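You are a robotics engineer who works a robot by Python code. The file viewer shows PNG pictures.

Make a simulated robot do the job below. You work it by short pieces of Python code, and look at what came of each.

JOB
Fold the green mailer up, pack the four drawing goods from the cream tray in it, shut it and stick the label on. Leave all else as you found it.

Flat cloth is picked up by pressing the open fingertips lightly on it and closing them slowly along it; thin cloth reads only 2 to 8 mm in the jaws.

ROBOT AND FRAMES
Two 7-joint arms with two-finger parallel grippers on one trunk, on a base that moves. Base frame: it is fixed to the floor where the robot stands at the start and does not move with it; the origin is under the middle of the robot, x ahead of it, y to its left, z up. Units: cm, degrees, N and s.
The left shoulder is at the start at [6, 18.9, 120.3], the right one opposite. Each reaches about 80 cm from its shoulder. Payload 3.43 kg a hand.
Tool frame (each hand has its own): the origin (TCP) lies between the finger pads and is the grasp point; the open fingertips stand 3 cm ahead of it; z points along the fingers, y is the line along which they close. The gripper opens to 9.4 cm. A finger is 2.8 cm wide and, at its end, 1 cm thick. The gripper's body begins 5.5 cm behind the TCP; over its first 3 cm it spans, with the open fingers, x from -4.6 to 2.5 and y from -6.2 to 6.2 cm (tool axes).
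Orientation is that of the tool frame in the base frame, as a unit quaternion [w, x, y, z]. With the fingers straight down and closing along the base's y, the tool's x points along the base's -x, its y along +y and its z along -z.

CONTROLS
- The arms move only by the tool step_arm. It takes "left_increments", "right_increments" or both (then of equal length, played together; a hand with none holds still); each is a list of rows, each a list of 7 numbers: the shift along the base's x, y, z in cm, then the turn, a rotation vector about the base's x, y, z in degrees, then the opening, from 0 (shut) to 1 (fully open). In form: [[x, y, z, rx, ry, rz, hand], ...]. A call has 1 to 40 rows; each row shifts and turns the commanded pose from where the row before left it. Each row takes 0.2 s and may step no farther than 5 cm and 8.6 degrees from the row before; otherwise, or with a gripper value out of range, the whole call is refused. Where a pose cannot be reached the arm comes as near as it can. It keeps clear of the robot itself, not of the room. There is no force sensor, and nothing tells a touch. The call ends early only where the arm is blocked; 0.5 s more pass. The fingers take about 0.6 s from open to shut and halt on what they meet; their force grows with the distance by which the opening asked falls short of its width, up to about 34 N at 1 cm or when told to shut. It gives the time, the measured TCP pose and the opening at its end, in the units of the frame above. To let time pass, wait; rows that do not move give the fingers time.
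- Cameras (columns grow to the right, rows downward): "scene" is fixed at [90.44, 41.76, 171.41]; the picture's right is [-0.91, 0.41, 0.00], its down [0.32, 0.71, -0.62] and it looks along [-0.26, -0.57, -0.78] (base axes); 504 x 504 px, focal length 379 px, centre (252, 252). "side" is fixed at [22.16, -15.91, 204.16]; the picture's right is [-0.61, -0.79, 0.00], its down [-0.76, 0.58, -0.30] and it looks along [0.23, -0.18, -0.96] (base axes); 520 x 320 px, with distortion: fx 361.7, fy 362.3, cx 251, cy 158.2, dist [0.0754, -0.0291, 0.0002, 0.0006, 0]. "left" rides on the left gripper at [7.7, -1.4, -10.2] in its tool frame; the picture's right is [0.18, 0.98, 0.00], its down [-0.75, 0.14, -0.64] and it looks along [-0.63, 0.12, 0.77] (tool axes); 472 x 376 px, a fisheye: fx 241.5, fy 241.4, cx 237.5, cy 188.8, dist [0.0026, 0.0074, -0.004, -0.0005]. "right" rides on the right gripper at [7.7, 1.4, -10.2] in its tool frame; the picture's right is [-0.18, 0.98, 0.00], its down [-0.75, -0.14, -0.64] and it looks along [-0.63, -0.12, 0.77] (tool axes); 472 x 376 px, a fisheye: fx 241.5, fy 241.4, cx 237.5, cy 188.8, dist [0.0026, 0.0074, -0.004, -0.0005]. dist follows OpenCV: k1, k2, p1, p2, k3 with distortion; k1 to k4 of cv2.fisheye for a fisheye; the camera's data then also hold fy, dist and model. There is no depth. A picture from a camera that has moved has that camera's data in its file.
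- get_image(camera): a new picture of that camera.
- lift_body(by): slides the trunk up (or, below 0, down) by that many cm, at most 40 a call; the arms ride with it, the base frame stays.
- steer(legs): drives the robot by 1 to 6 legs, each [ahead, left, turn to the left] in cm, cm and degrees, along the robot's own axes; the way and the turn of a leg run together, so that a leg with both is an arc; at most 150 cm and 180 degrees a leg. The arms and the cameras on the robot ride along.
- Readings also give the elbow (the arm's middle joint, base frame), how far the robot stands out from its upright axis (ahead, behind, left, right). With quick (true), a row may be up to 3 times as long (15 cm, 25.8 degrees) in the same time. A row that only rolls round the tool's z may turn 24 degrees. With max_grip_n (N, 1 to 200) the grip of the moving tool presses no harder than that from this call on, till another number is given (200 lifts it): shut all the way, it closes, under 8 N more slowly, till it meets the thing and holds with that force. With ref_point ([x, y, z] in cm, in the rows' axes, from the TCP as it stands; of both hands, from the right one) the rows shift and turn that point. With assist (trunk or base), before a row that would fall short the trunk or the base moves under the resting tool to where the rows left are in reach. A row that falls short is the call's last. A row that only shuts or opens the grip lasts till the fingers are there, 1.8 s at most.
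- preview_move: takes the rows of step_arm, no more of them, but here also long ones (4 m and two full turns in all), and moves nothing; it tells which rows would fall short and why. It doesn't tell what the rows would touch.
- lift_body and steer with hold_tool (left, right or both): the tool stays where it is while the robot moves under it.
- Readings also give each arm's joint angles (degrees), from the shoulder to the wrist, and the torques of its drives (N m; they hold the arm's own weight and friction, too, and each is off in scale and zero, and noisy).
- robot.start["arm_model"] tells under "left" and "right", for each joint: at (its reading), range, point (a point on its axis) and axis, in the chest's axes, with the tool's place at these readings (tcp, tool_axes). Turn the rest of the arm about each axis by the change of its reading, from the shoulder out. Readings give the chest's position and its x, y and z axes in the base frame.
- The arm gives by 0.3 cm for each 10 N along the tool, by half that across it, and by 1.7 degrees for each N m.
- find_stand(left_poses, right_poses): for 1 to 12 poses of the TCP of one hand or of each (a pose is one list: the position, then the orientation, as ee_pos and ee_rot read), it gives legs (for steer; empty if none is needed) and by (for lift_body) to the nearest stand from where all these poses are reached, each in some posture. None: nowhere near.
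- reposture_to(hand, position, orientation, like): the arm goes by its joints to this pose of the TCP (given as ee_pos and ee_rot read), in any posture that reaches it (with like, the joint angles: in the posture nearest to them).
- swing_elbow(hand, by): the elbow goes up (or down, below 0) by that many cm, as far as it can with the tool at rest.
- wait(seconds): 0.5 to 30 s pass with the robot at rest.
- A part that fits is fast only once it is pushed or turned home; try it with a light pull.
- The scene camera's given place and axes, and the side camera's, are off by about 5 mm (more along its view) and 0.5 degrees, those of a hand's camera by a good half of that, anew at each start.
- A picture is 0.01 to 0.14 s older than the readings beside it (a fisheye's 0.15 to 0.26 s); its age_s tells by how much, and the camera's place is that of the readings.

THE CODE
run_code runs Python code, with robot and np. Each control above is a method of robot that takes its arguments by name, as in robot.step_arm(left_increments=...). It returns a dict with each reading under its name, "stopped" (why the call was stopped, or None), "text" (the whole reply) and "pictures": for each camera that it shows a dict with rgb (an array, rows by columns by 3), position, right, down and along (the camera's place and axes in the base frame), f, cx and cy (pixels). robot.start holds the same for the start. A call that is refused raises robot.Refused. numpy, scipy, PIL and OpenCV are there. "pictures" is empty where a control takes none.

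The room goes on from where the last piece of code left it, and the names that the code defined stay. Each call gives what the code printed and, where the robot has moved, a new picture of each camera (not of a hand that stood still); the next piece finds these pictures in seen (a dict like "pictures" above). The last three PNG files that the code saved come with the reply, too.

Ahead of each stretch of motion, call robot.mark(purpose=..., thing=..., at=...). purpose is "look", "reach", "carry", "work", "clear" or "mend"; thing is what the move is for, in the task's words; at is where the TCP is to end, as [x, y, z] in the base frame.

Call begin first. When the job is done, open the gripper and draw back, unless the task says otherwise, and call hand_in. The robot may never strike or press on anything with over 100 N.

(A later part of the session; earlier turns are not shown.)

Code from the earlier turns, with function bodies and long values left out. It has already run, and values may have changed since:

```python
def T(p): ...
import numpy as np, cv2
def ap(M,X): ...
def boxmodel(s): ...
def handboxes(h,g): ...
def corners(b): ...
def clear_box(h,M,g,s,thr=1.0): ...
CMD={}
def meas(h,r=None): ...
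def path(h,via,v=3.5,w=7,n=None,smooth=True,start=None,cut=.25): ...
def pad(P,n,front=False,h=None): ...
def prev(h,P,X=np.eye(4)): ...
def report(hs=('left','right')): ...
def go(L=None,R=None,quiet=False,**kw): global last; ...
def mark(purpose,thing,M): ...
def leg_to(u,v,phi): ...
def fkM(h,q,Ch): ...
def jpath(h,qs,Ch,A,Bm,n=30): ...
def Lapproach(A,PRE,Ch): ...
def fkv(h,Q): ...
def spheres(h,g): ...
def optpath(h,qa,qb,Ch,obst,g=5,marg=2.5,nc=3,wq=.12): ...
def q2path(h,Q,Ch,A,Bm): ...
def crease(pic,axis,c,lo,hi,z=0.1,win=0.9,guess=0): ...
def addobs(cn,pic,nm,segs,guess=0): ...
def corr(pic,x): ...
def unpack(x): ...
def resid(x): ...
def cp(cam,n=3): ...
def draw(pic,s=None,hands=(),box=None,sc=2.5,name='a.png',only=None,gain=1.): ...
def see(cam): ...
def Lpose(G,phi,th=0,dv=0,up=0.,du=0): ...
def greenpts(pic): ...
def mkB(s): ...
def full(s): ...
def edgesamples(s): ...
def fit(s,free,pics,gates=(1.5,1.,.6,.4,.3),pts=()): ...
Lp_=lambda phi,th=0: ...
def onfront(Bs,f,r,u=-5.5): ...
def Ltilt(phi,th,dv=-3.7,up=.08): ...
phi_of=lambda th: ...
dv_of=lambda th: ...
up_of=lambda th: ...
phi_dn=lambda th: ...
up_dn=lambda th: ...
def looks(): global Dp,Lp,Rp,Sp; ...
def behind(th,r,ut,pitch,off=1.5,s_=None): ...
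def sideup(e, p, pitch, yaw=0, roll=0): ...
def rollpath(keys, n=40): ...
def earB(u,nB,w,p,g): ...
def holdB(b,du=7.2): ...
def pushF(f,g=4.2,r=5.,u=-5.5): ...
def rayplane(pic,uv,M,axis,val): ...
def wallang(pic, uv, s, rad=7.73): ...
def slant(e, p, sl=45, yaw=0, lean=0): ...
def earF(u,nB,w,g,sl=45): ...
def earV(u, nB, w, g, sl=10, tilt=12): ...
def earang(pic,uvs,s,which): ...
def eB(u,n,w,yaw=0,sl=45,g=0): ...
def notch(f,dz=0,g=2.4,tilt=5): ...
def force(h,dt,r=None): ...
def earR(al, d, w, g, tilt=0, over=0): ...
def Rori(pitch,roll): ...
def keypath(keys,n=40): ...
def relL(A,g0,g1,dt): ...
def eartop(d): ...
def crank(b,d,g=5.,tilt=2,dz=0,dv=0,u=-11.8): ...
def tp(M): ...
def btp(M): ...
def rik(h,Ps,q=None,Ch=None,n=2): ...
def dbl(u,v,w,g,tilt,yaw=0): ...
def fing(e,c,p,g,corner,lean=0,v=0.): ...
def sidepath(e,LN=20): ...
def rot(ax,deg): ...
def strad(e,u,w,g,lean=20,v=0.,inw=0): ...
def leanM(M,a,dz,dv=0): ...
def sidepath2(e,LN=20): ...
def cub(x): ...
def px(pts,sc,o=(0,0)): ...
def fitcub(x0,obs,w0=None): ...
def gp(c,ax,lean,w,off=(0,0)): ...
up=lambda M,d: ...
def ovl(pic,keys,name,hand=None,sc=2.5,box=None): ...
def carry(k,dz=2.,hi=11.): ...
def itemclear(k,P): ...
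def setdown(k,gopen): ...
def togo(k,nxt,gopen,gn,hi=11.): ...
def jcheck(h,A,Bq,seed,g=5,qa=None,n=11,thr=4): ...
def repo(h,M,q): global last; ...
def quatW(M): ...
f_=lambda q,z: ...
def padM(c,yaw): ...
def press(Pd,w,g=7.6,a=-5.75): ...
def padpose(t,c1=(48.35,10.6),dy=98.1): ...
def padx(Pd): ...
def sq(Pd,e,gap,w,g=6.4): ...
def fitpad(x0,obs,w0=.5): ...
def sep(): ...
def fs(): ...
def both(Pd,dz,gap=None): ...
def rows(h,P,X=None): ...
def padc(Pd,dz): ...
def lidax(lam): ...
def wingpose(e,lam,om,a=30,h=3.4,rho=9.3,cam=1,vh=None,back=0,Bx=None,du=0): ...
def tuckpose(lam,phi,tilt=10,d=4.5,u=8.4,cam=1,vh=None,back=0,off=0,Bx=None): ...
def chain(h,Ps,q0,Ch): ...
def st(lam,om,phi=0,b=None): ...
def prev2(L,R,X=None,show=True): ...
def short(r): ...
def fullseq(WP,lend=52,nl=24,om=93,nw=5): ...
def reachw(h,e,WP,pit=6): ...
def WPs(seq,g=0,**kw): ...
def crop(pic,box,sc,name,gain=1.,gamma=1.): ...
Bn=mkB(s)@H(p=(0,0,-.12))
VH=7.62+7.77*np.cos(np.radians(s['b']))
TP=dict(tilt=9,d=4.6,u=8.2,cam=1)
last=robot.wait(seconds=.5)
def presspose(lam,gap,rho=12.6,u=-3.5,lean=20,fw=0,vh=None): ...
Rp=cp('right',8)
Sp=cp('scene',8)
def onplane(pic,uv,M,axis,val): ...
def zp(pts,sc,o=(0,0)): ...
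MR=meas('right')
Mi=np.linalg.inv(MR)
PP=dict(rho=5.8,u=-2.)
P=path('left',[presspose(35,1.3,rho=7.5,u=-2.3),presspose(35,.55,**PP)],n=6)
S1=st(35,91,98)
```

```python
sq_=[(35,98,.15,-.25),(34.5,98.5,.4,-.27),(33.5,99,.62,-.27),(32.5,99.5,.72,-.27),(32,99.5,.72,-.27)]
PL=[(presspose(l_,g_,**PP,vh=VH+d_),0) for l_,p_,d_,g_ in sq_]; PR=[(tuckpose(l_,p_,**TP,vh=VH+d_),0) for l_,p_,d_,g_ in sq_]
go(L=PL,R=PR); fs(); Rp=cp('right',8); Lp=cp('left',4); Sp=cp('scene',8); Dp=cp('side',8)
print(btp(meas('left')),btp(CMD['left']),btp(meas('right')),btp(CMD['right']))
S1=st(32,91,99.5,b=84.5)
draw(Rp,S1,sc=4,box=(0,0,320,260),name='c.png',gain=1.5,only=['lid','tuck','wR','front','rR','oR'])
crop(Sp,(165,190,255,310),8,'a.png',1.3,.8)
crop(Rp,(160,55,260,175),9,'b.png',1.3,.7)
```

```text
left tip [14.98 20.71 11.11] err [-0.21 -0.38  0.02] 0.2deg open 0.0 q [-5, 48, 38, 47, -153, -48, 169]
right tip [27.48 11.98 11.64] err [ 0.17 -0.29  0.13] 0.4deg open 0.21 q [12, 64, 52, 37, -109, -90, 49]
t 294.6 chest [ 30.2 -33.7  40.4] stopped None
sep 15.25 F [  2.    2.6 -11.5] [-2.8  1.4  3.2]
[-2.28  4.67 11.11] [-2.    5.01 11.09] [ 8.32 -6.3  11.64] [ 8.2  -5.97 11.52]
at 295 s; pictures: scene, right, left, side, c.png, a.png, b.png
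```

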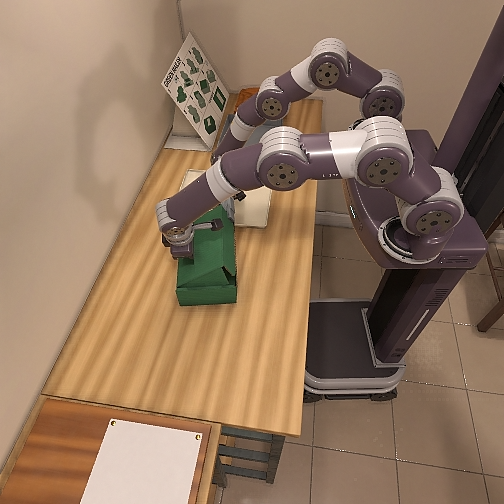

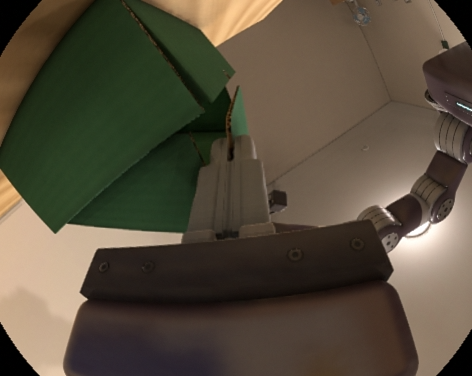

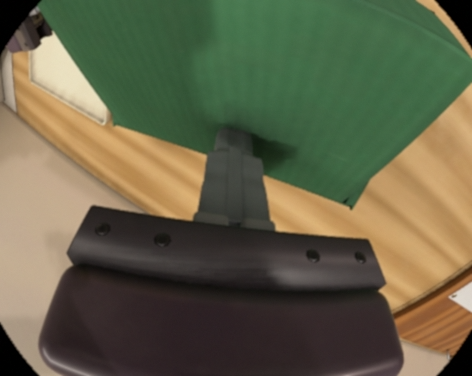

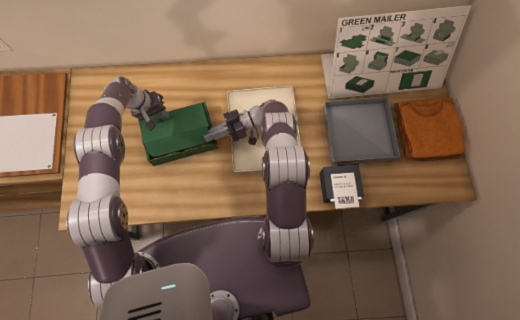

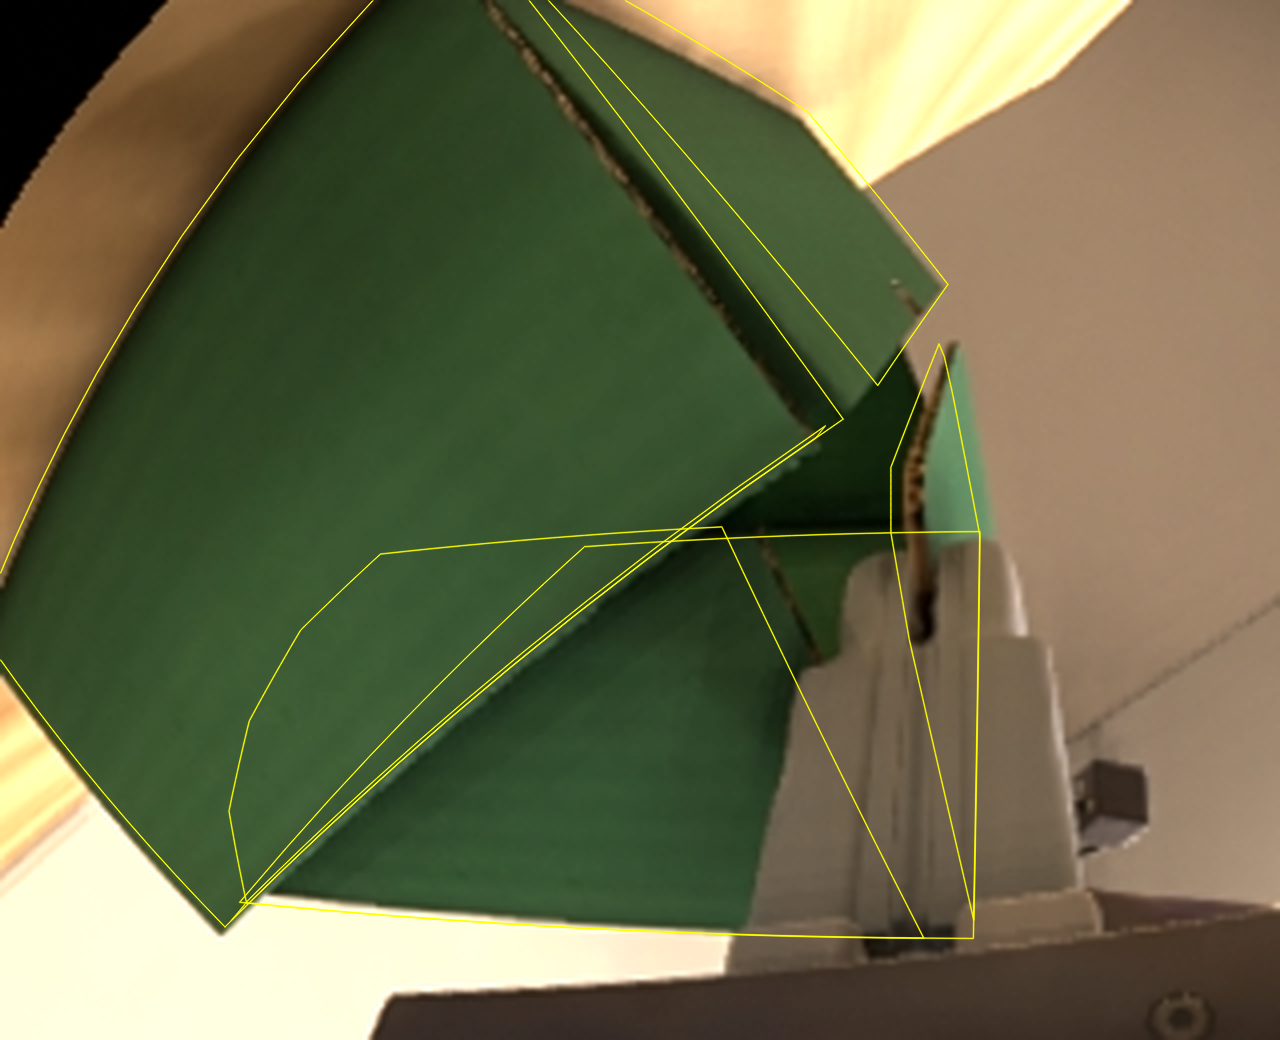

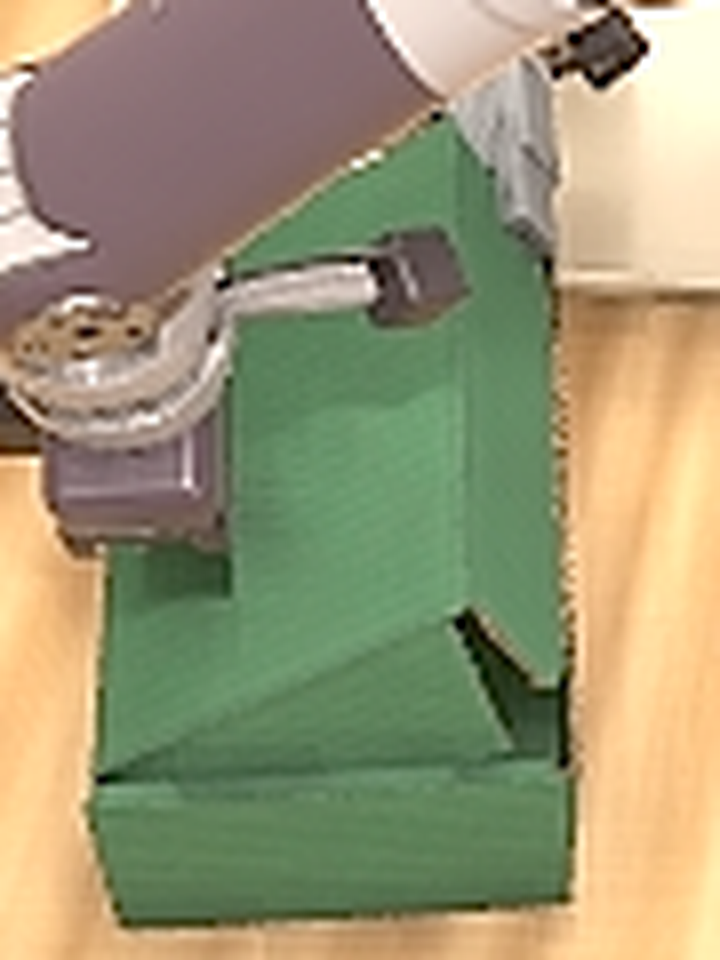

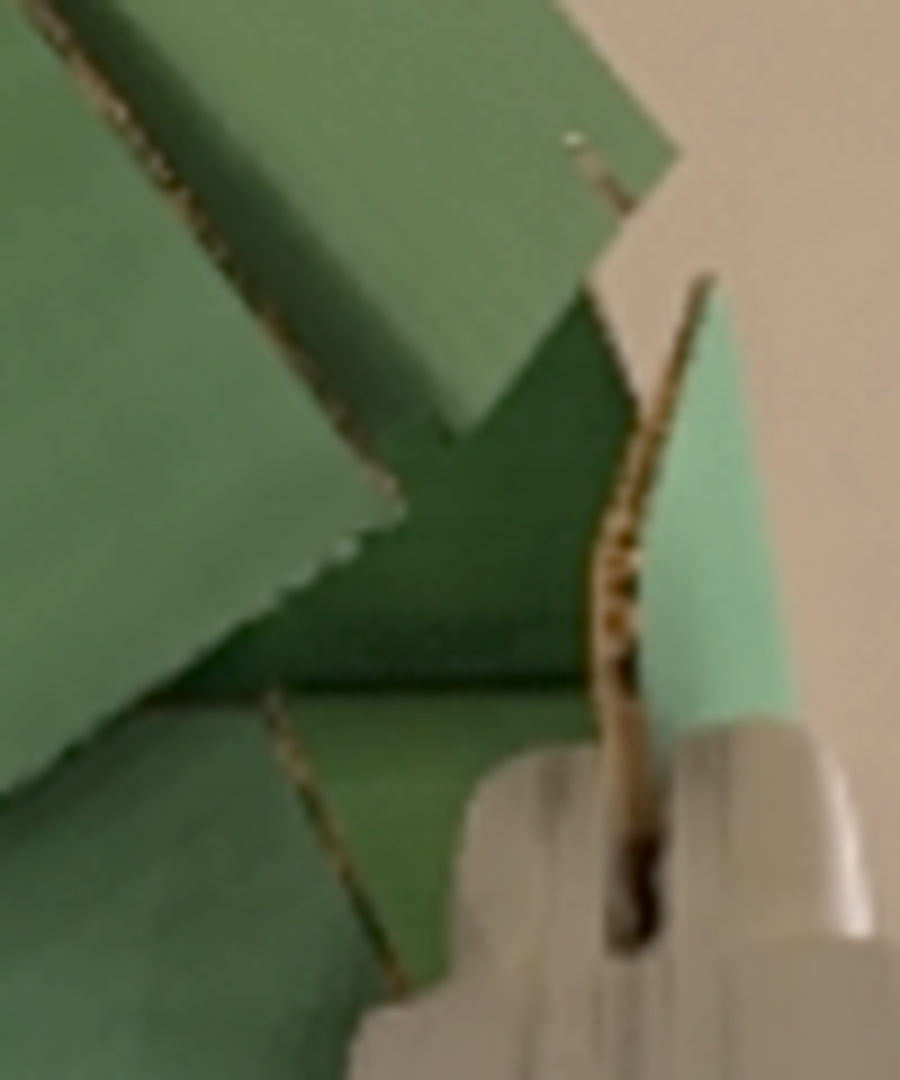

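```python
MR=meas('right'); Mi=np.linalg.inv(MR)
print('cam',ap(np.linalg.inv(Bn),T(Rp['position'])[None]).round(2), ap(np.linalg.inv(Bn),T(Sp['position'])[None]).round(2))
for uw in (10.6,10.8):
    P_=np.array([rayplane(Rp,p,Bn,0,uw) for p in zp([(270,702),(335,848),(402,990)],9,(160,55))])
    print(uw,ap(Mi@Bn,P_).round(2).tolist())
print('tuck tip', np.array([rayplane(Rp,p,Bn,0,u_) for p,u_ in zip(zp([(706,275),(618,560)],9,(160,55)),(-8.6,8.3))]).round(2).tolist())
print('wall top', np.array([rayplane(Rp,p,Bn,0,u_) for p,u_ in zip(zp([(680,155),(470,435),(628,212)],9,(160,55)),(-11.47,11.47,-1.8))]).round(2).tolist())
print('rim front', np.array([rayplane(Rp,p,Bn,0,11.6) for p in zp([(402,512)],9,(160,55))]).round(2).tolist())
crop(Sp,(215,215,250,300),14,'a.png',1.3,.8)
crop(Dp,(135,130,225,170),12,'b.png',1.4,.8)
```

```text
cam [[22.37 -9.99  7.06]] [[-66.5   -9.21  90.46]]
10.6 [[2.86, -1.83, 1.15], [1.92, -1.68, 0.99], [0.96, -1.51, 0.84]]
10.8 [[2.95, -1.77, 0.96], [2.02, -1.62, 0.81], [1.08, -1.45, 0.66]]
tuck tip [[-8.6, -7.38, 9.42], [8.3, -7.28, 9.41]]
wall top [[-11.47, -7.84, 7.86], [11.47, -7.64, 7.92], [-1.8, -7.64, 7.85]]
rim front [[11.6, -7.15, 8.04]]
at 295 s; pictures: a.png, b.png
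```

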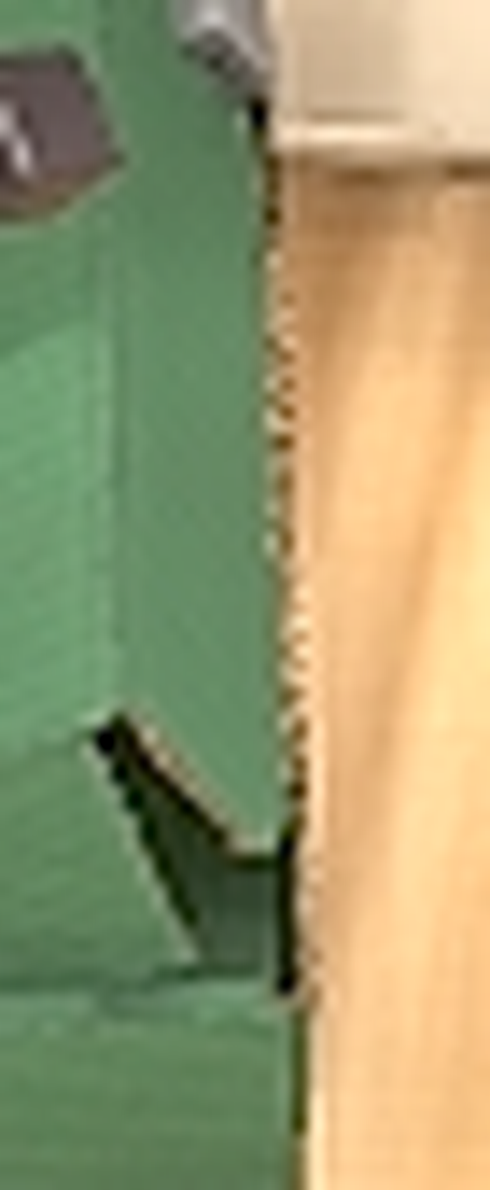

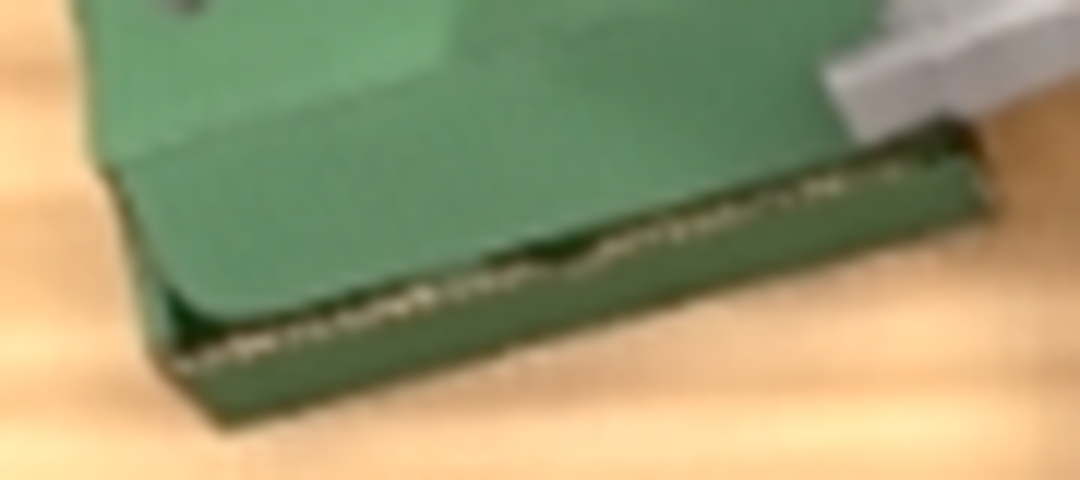

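```python
sq_=[(32,99.5,.72,-.5),(32,99.5,.8,-.62),(31.5,100,1.05,-.65),(30.7,100.3,1.3,-.65),(30,100.5,1.35,-.65)]
PL=[(presspose(l_,g_,**PP,vh=VH+d_+.1),0) for l_,p_,d_,g_ in sq_]; PR=[(tuckpose(l_,p_,**TP,vh=VH+d_),0) for l_,p_,d_,g_ in sq_]
go(L=PL,R=PR); fs(); Rp=cp('right',8); Lp=cp('left',4); Sp=cp('scene',8); Dp=cp('side',8)
print(btp(meas('left')),btp(CMD['left']),btp(meas('right')),btp(CMD['right']))
crop(Sp,(165,190,255,310),8,'a.png',1.3,.8)
crop(Rp,(160,55,260,175),9,'b.png',1.3,.7)
crop(Sp,(215,215,250,300),14,'c.png',1.3,.8)
```

```text
left tip [15.07 21.15 10.97] err [-0.04 -0.36  0.38] 0.3deg open 0.0 q [-5, 49, 37, 46, -153, -49, 169]
right tip [27.38 12.41 11.06] err [ 0.19 -0.42  0.08] 0.7deg open 0.21 q [12, 66, 50, 35, -109, -90, 47]
t 295.8 chest [ 30.3 -33.7  40.4] stopped None
sep 15.1 F [  3.2   7.2 -20.8] [-5.6  4.7  4.2]
[-2.1   5.08 10.97] [-2.    5.44 10.59] [ 8.3  -5.86 11.06] [ 8.2  -5.38 10.99]
at 296 s; pictures: scene, right, left, side, a.png, b.png, c.png
```

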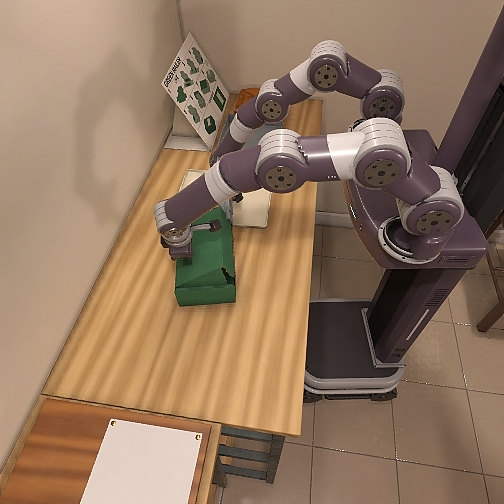

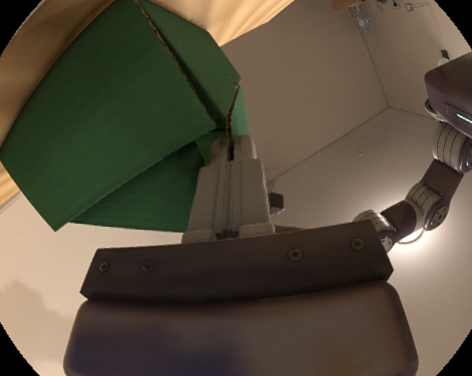

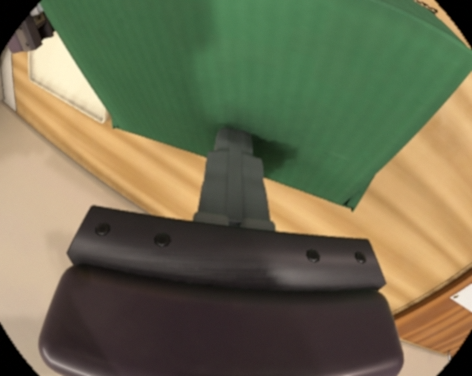

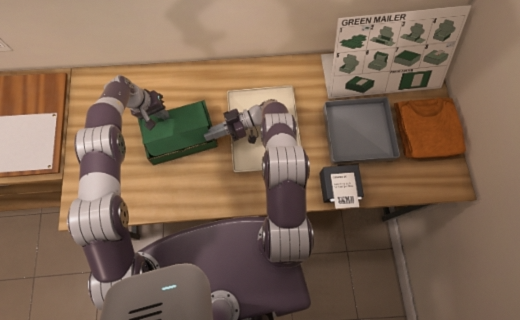

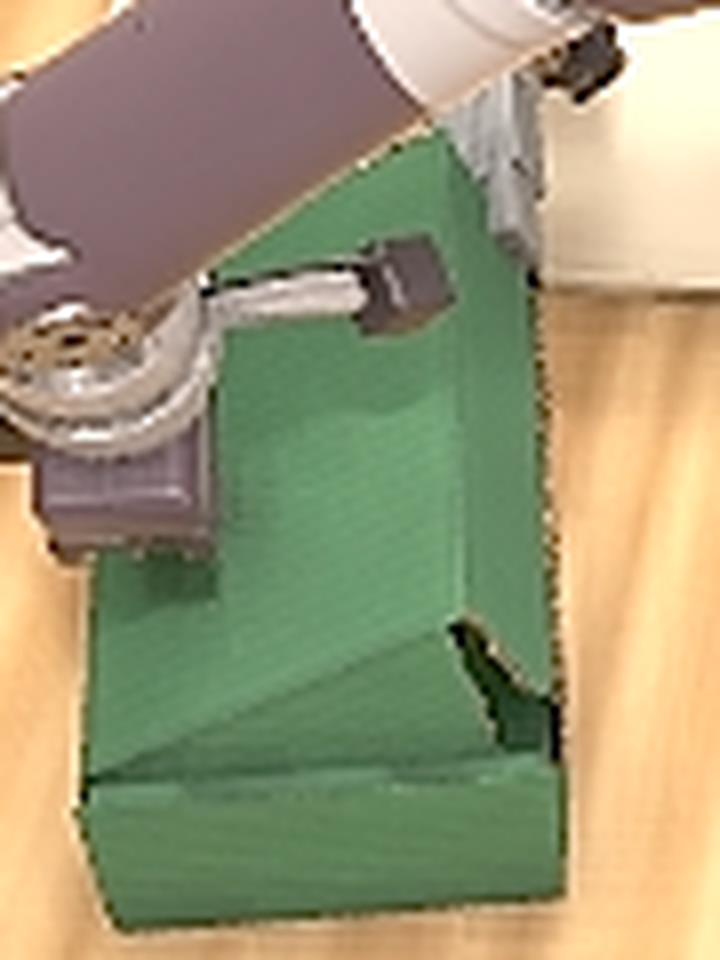

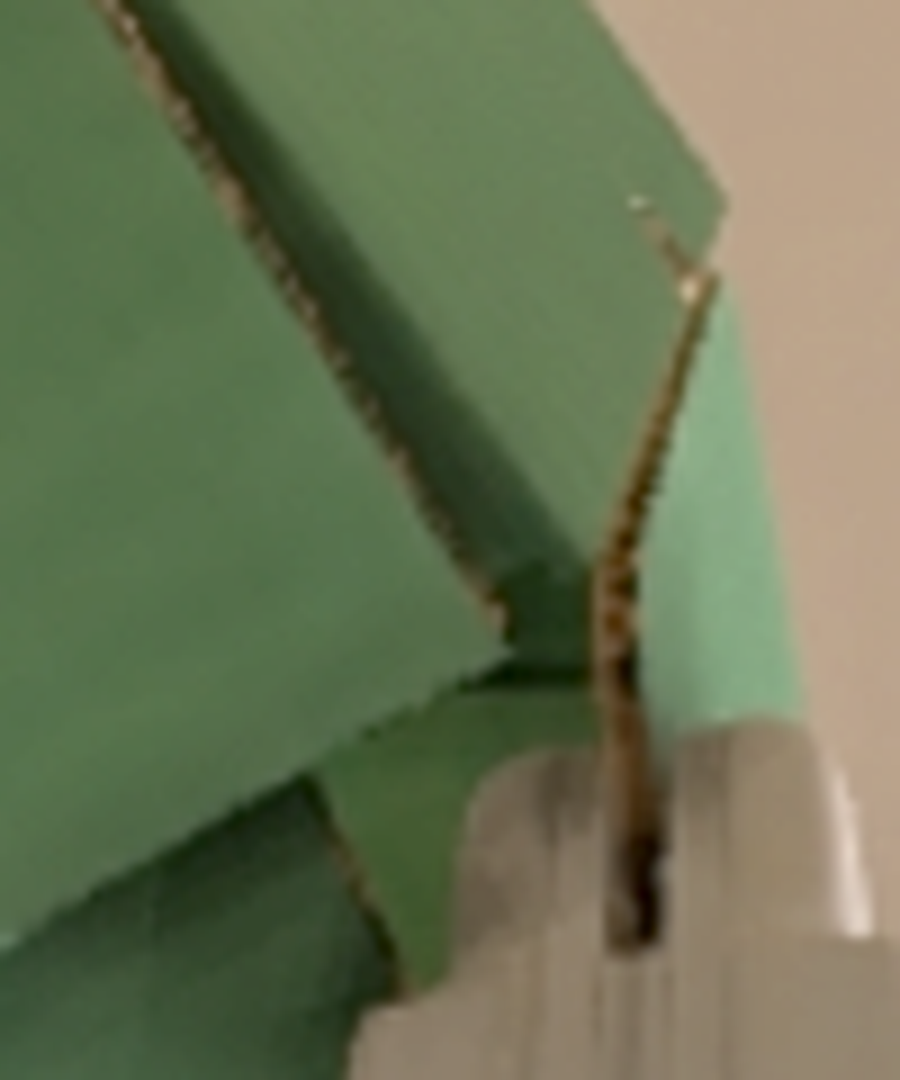

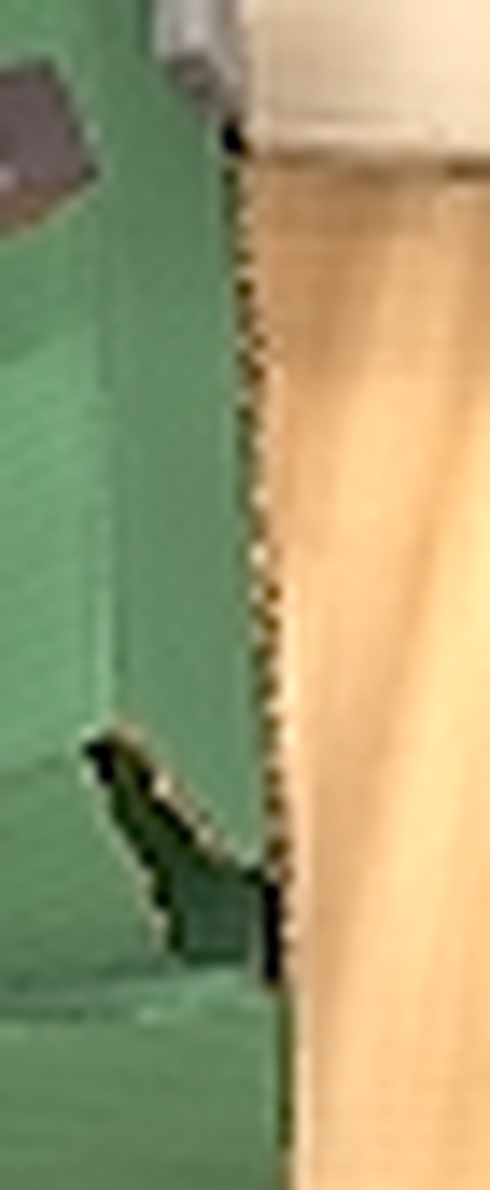

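```python
print('tuck tip', np.array([rayplane(Rp,p,Bn,0,u_) for p,u_ in zip(zp([(710,275),(618,560)],9,(160,55)),(-8.6,8.3))]).round(2).tolist())
print('wall top', np.array([rayplane(Rp,p,Bn,0,u_) for p,u_ in zip(zp([(728,210),(597,578),(695,287)],9,(160,55)),(-11.47,11.47,-1.8))]).round(2).tolist())
print('rim front', np.array([rayplane(Rp,p,Bn,0,11.6) for p in zp([(512,650)],9,(160,55))]).round(2).tolist())
MR=meas('right'); Mi=np.linalg.inv(MR)
for uw in (10.6,10.8):
    P_=np.array([rayplane(Rp,p,Bn,0,uw) for p in zp([(312,785),(402,990)],9,(160,55))]); print(uw,ap(Mi@Bn,P_).round(2).tolist())
Lp=cp('left',8); crop(Lp,(330,0,472,90),8,'a.png',1.2,.8)
crop(Dp,(135,130,225,170),12,'b.png',1.4,.8)
```

```text
tuck tip [[-8.6, -6.87, 8.84], [8.3, -6.62, 8.84]]
wall top [[-11.47, -7.41, 8.33], [11.47, -7.04, 8.32], [-1.8, -7.16, 8.33]]
rim front [[11.6, -6.49, 8.4]]
10.6 [[2.23, -1.8, 1.02], [0.86, -1.59, 0.8]]
10.8 [[2.32, -1.75, 0.84], [0.97, -1.54, 0.62]]
at 296 s; pictures: a.png, b.png
```

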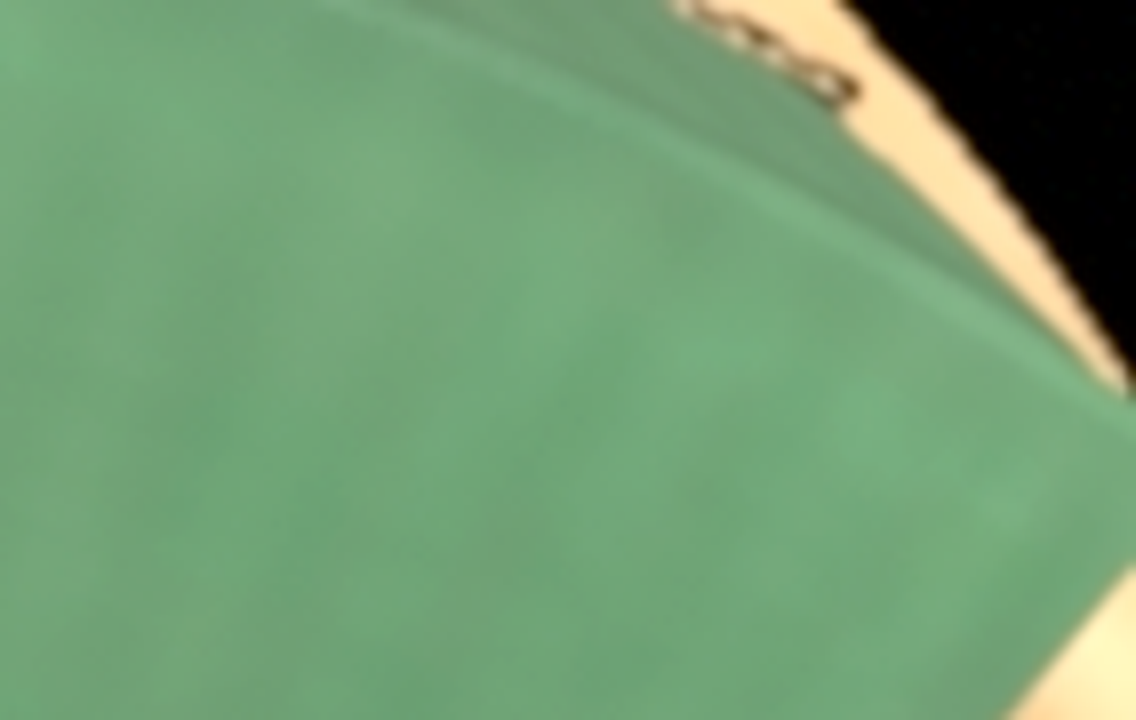

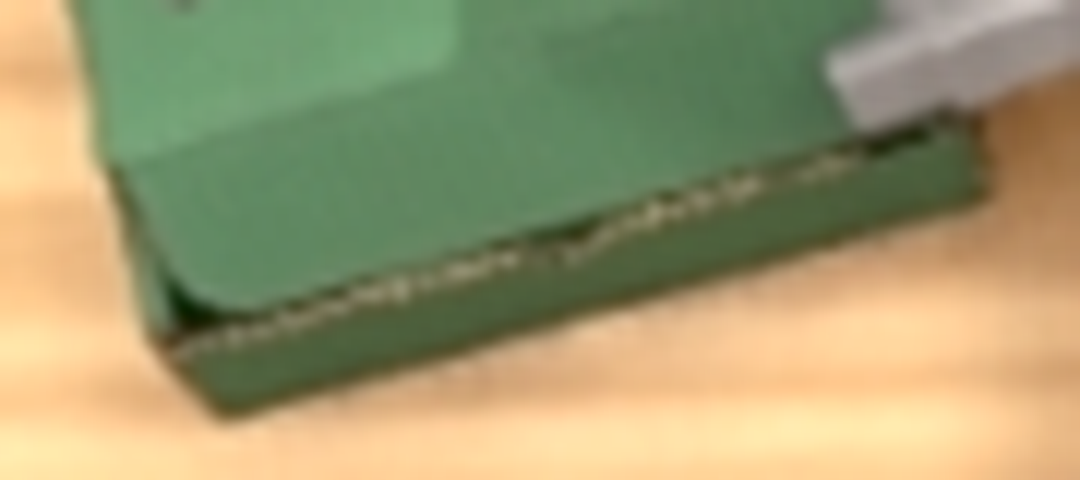

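```python
sq_=[(29.3,101,1.35,-.6),(28.2,101.6,1.35,-.58),(27,102,1.35,-.55),(26,102,1.35,-.55)]
PL=[(presspose(l_,g_,**PP,vh=VH+d_+.05),0) for l_,p_,d_,g_ in sq_]; PR=[(tuckpose(l_,p_,**TP,vh=VH+d_),0) for l_,p_,d_,g_ in sq_]
print('cam min w',min(ap(PR[-1][0],corners(b))[:,2].min() for b in handboxes('right',.3).values()))
go(L=PL,R=PR); fs(); Rp=cp('right',8); Lp=cp('left',8); Sp=cp('scene',8); Dp=cp('side',8)
print(btp(meas('left')),btp(CMD['left']),btp(meas('right')),btp(CMD['right']))
crop(Sp,(165,190,255,310),8,'a.png',1.3,.8)
crop(Rp,(180,55,280,175),9,'b.png',1.3,.7)
crop(Dp,(135,130,225,170),12,'c.png',1.4,.8)
```

```text
cam min w 1.2688750565068503
left tip [14.94 21.   10.54] err [-0.2  -0.35  0.21] 0.2deg open 0.0 q [-5, 49, 37, 46, -153, -48, 168]
right tip [27.42 12.51  9.91] err [ 0.21 -0.26 -0.03] 0.7deg open 0.21 q [12, 68, 51, 33, -109, -90, 42]
t 296.9 chest [ 30.3 -33.7  40.4] stopped None
sep 15.1 F [  3.8   1.8 -17.5] [-6.7  5.9  4.7]
[-2.26  4.96 10.54] [-2.    5.26 10.33] [ 8.36 -5.77  9.91] [ 8.2  -5.45  9.94]
at 297 s; pictures: scene, right, left, side, a.png, b.png, c.png
```

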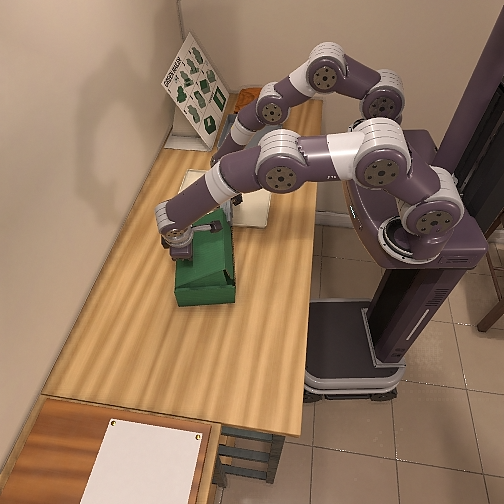

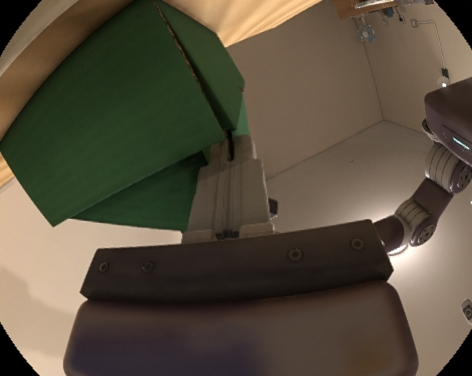

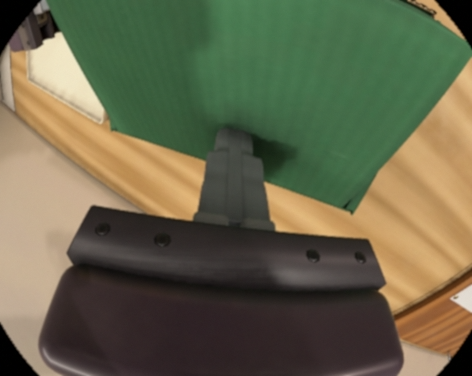

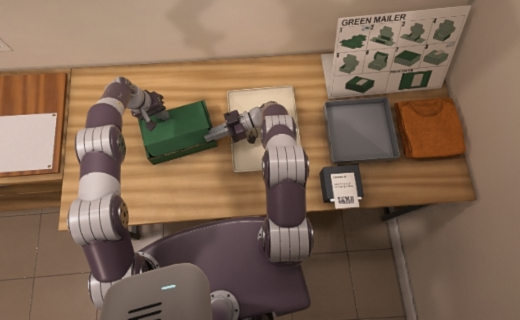

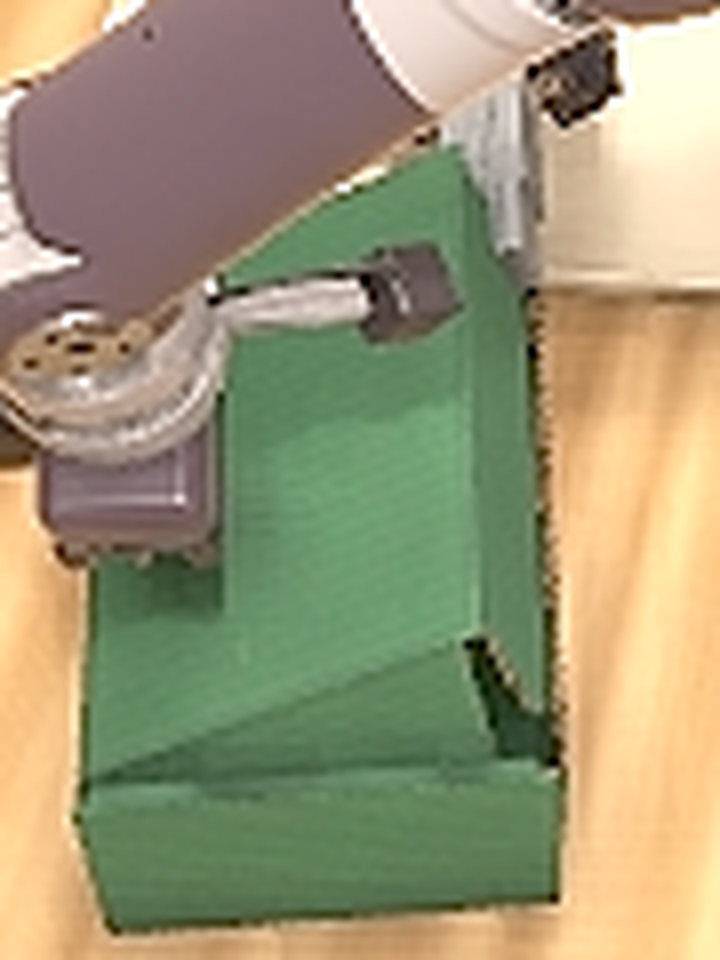

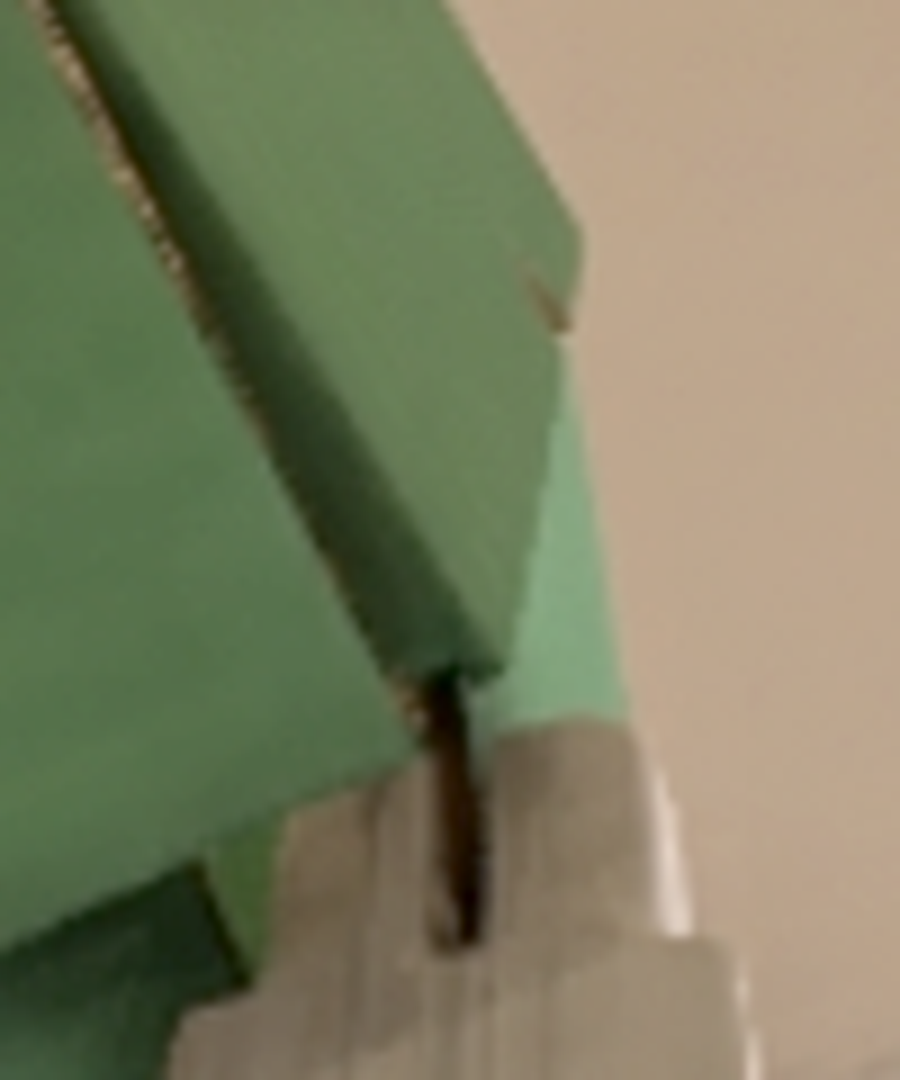

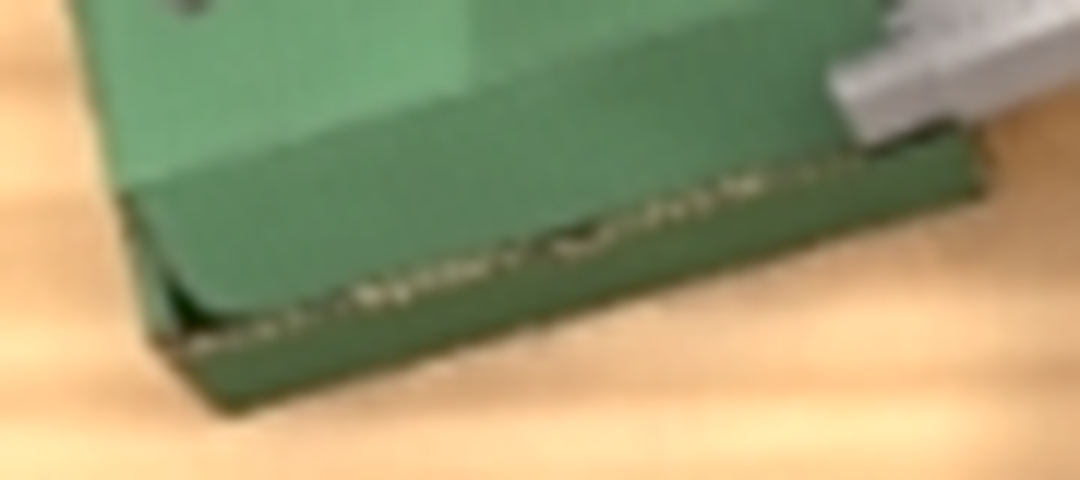

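```python
sq_=[(25.5,101.8,1.2,-.52),(24.8,101.5,1.02,-.5),(24.2,101.2,.9,-.48)]
PL=[(presspose(l_,g_,**PP,vh=VH+d_),0) for l_,p_,d_,g_ in sq_]; PR=[(tuckpose(l_,p_,**TP,vh=VH+d_),0) for l_,p_,d_,g_ in sq_]
print('cam min w',min(ap(PR[-1][0],corners(b))[:,2].min() for b in handboxes('right',.3).values()))
go(L=PL,R=PR); fs(); Rp=cp('right',8); Lp=cp('left',8); Sp=cp('scene',8); Dp=cp('side',8)
print(btp(meas('left')),btp(CMD['left']),btp(meas('right')),btp(CMD['right']))
crop(Sp,(165,190,255,310),8,'a.png',1.3,.8)
crop(Rp,(180,55,280,175),9,'b.png',1.3,.7)
crop(Dp,(135,130,225,170),12,'c.png',1.4,.8)
```

```text
cam min w 0.8003415359264654
left tip [15.01 20.87 10.38] err [-0.22  0.04  0.15] 0.4deg open 0.0 q [-5, 48, 38, 48, -152, -47, 168]
right tip [27.3  11.98  9.54] err [-0.01 -0.25  0.03] 0.5deg open 0.21 q [12, 67, 52, 34, -108, -89, 39]
t 297.9 chest [ 30.2 -33.5  40.4] stopped None
sep 15.17 F [  5.8  -0.6 -14.7] [-3.6  2.5  5.4]
[-2.21  4.82 10.38] [-2.    4.72 10.23] [ 8.14 -6.27  9.54] [ 8.2  -6.02  9.5 ]
at 298 s; pictures: scene, right, side, a.png, b.png, c.png
```

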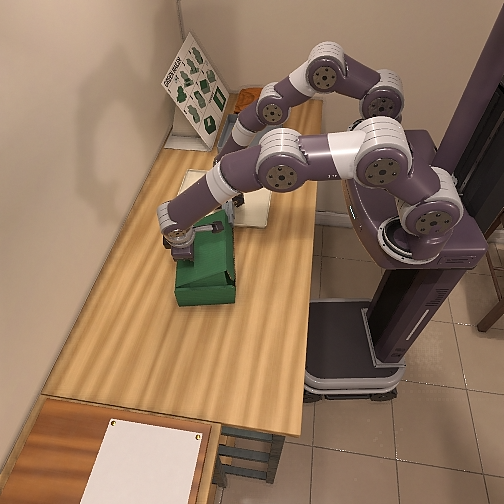

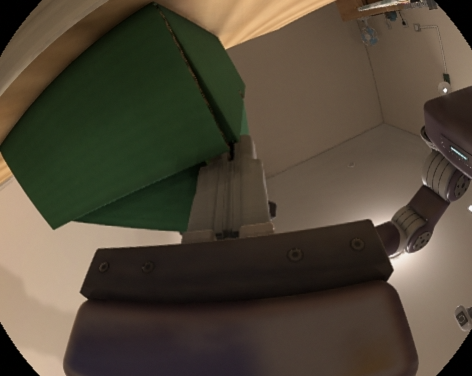

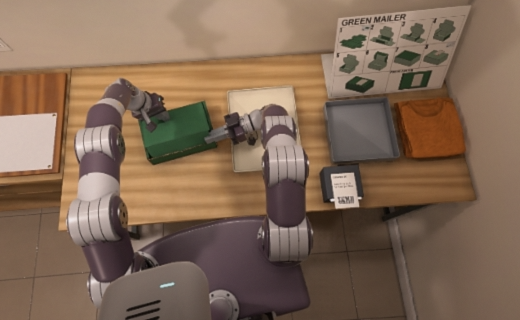

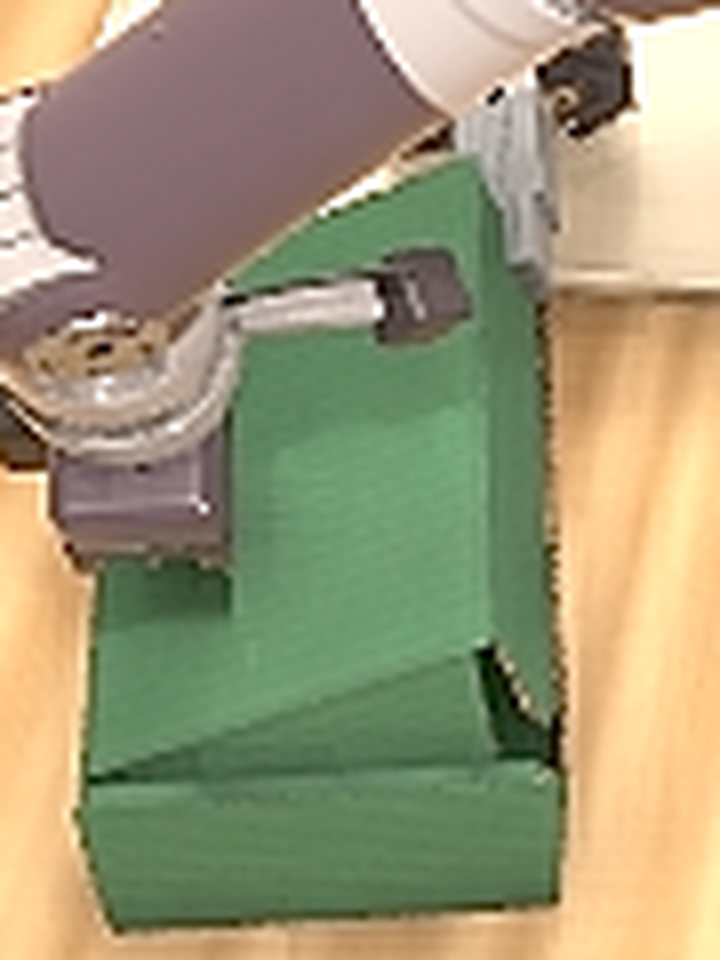

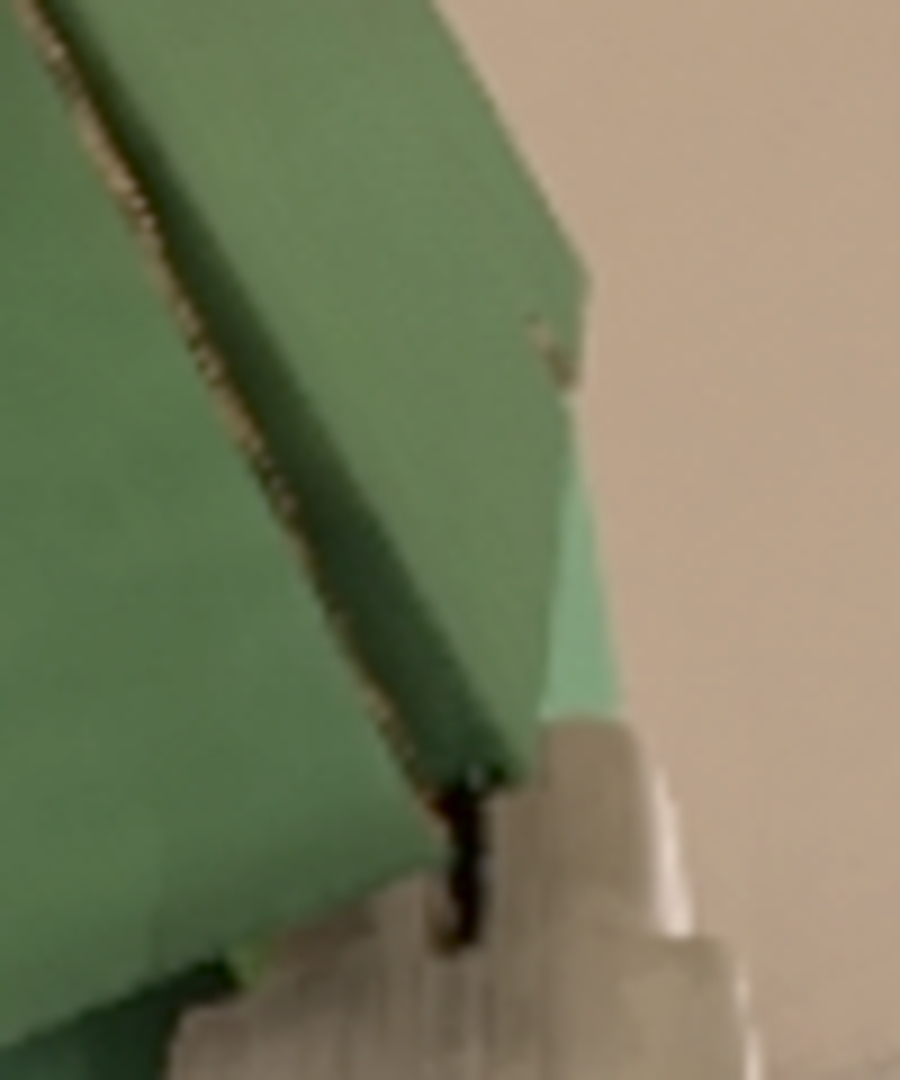

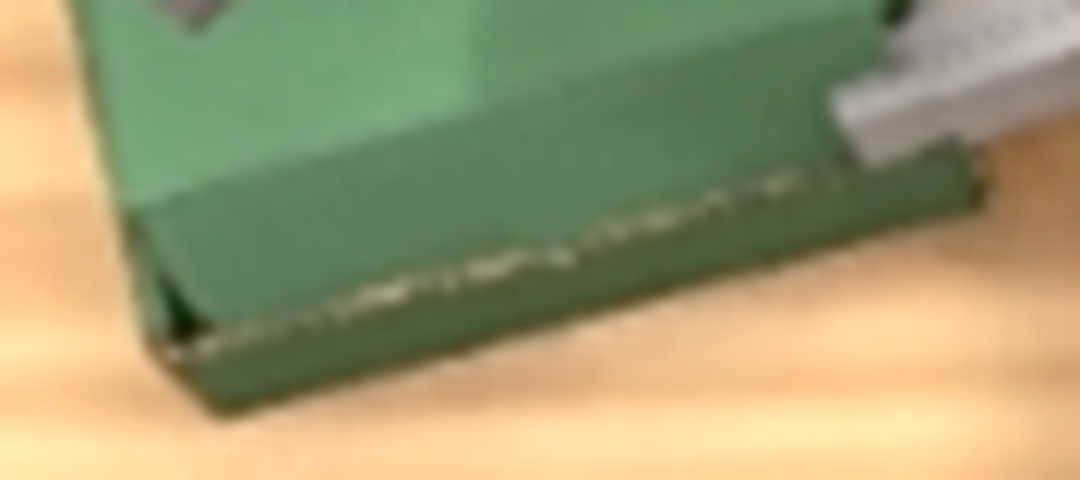

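```python
k_=dict(vh=VH+.9,**TP)
PR=[(up(tuckpose(24.2,100.3,off=.3,**k_),.08),.1),(up(tuckpose(24.2,99.8,off=.4,**k_),.12),.1),(up(tuckpose(24.2,99.8,off=.42,back=.6,**k_),.15),.1),(up(tuckpose(24.2,99.8,off=.45,back=1.8,**k_),.25),.1),(up(tuckpose(24.2,99.8,off=.5,back=3.4,**k_),.5),.1),(up(tuckpose(24.2,99.8,off=.5,back=5,**k_),1.2),.1)]
mark('clear','tuck flap of the lid',PR[-1][0])
go(R=PR); fs(); Rp=cp('right',4); Lp=cp('left',4); Sp=cp('scene',8); Dp=cp('side',8)
print(btp(meas('left')),btp(CMD['left']))
crop(Sp,(165,190,255,310),8,'a.png',1.3,.8)
crop(Rp,(120,20,320,200),5,'b.png',1.3,.7)
crop(Dp,(125,95,225,170),10,'c.png',1.4,.8)
```

```text
right tip [32.29 12.71 11.86] err [ 0.06 -0.08  0.26] 0.1deg open 1.21 q [18, 64, 51, 36, -114, -93, 41]
t 299.6 chest [ 30.1 -33.6  40.5] stopped None
sep 18.73 F [-0.2  0.4 -4. ] [2.5 1.3 1.8]
[-2.11  4.32  9.89] [-2.    4.72 10.23]
at 300 s; pictures: scene, right, left, side, a.png, b.png, c.png
```

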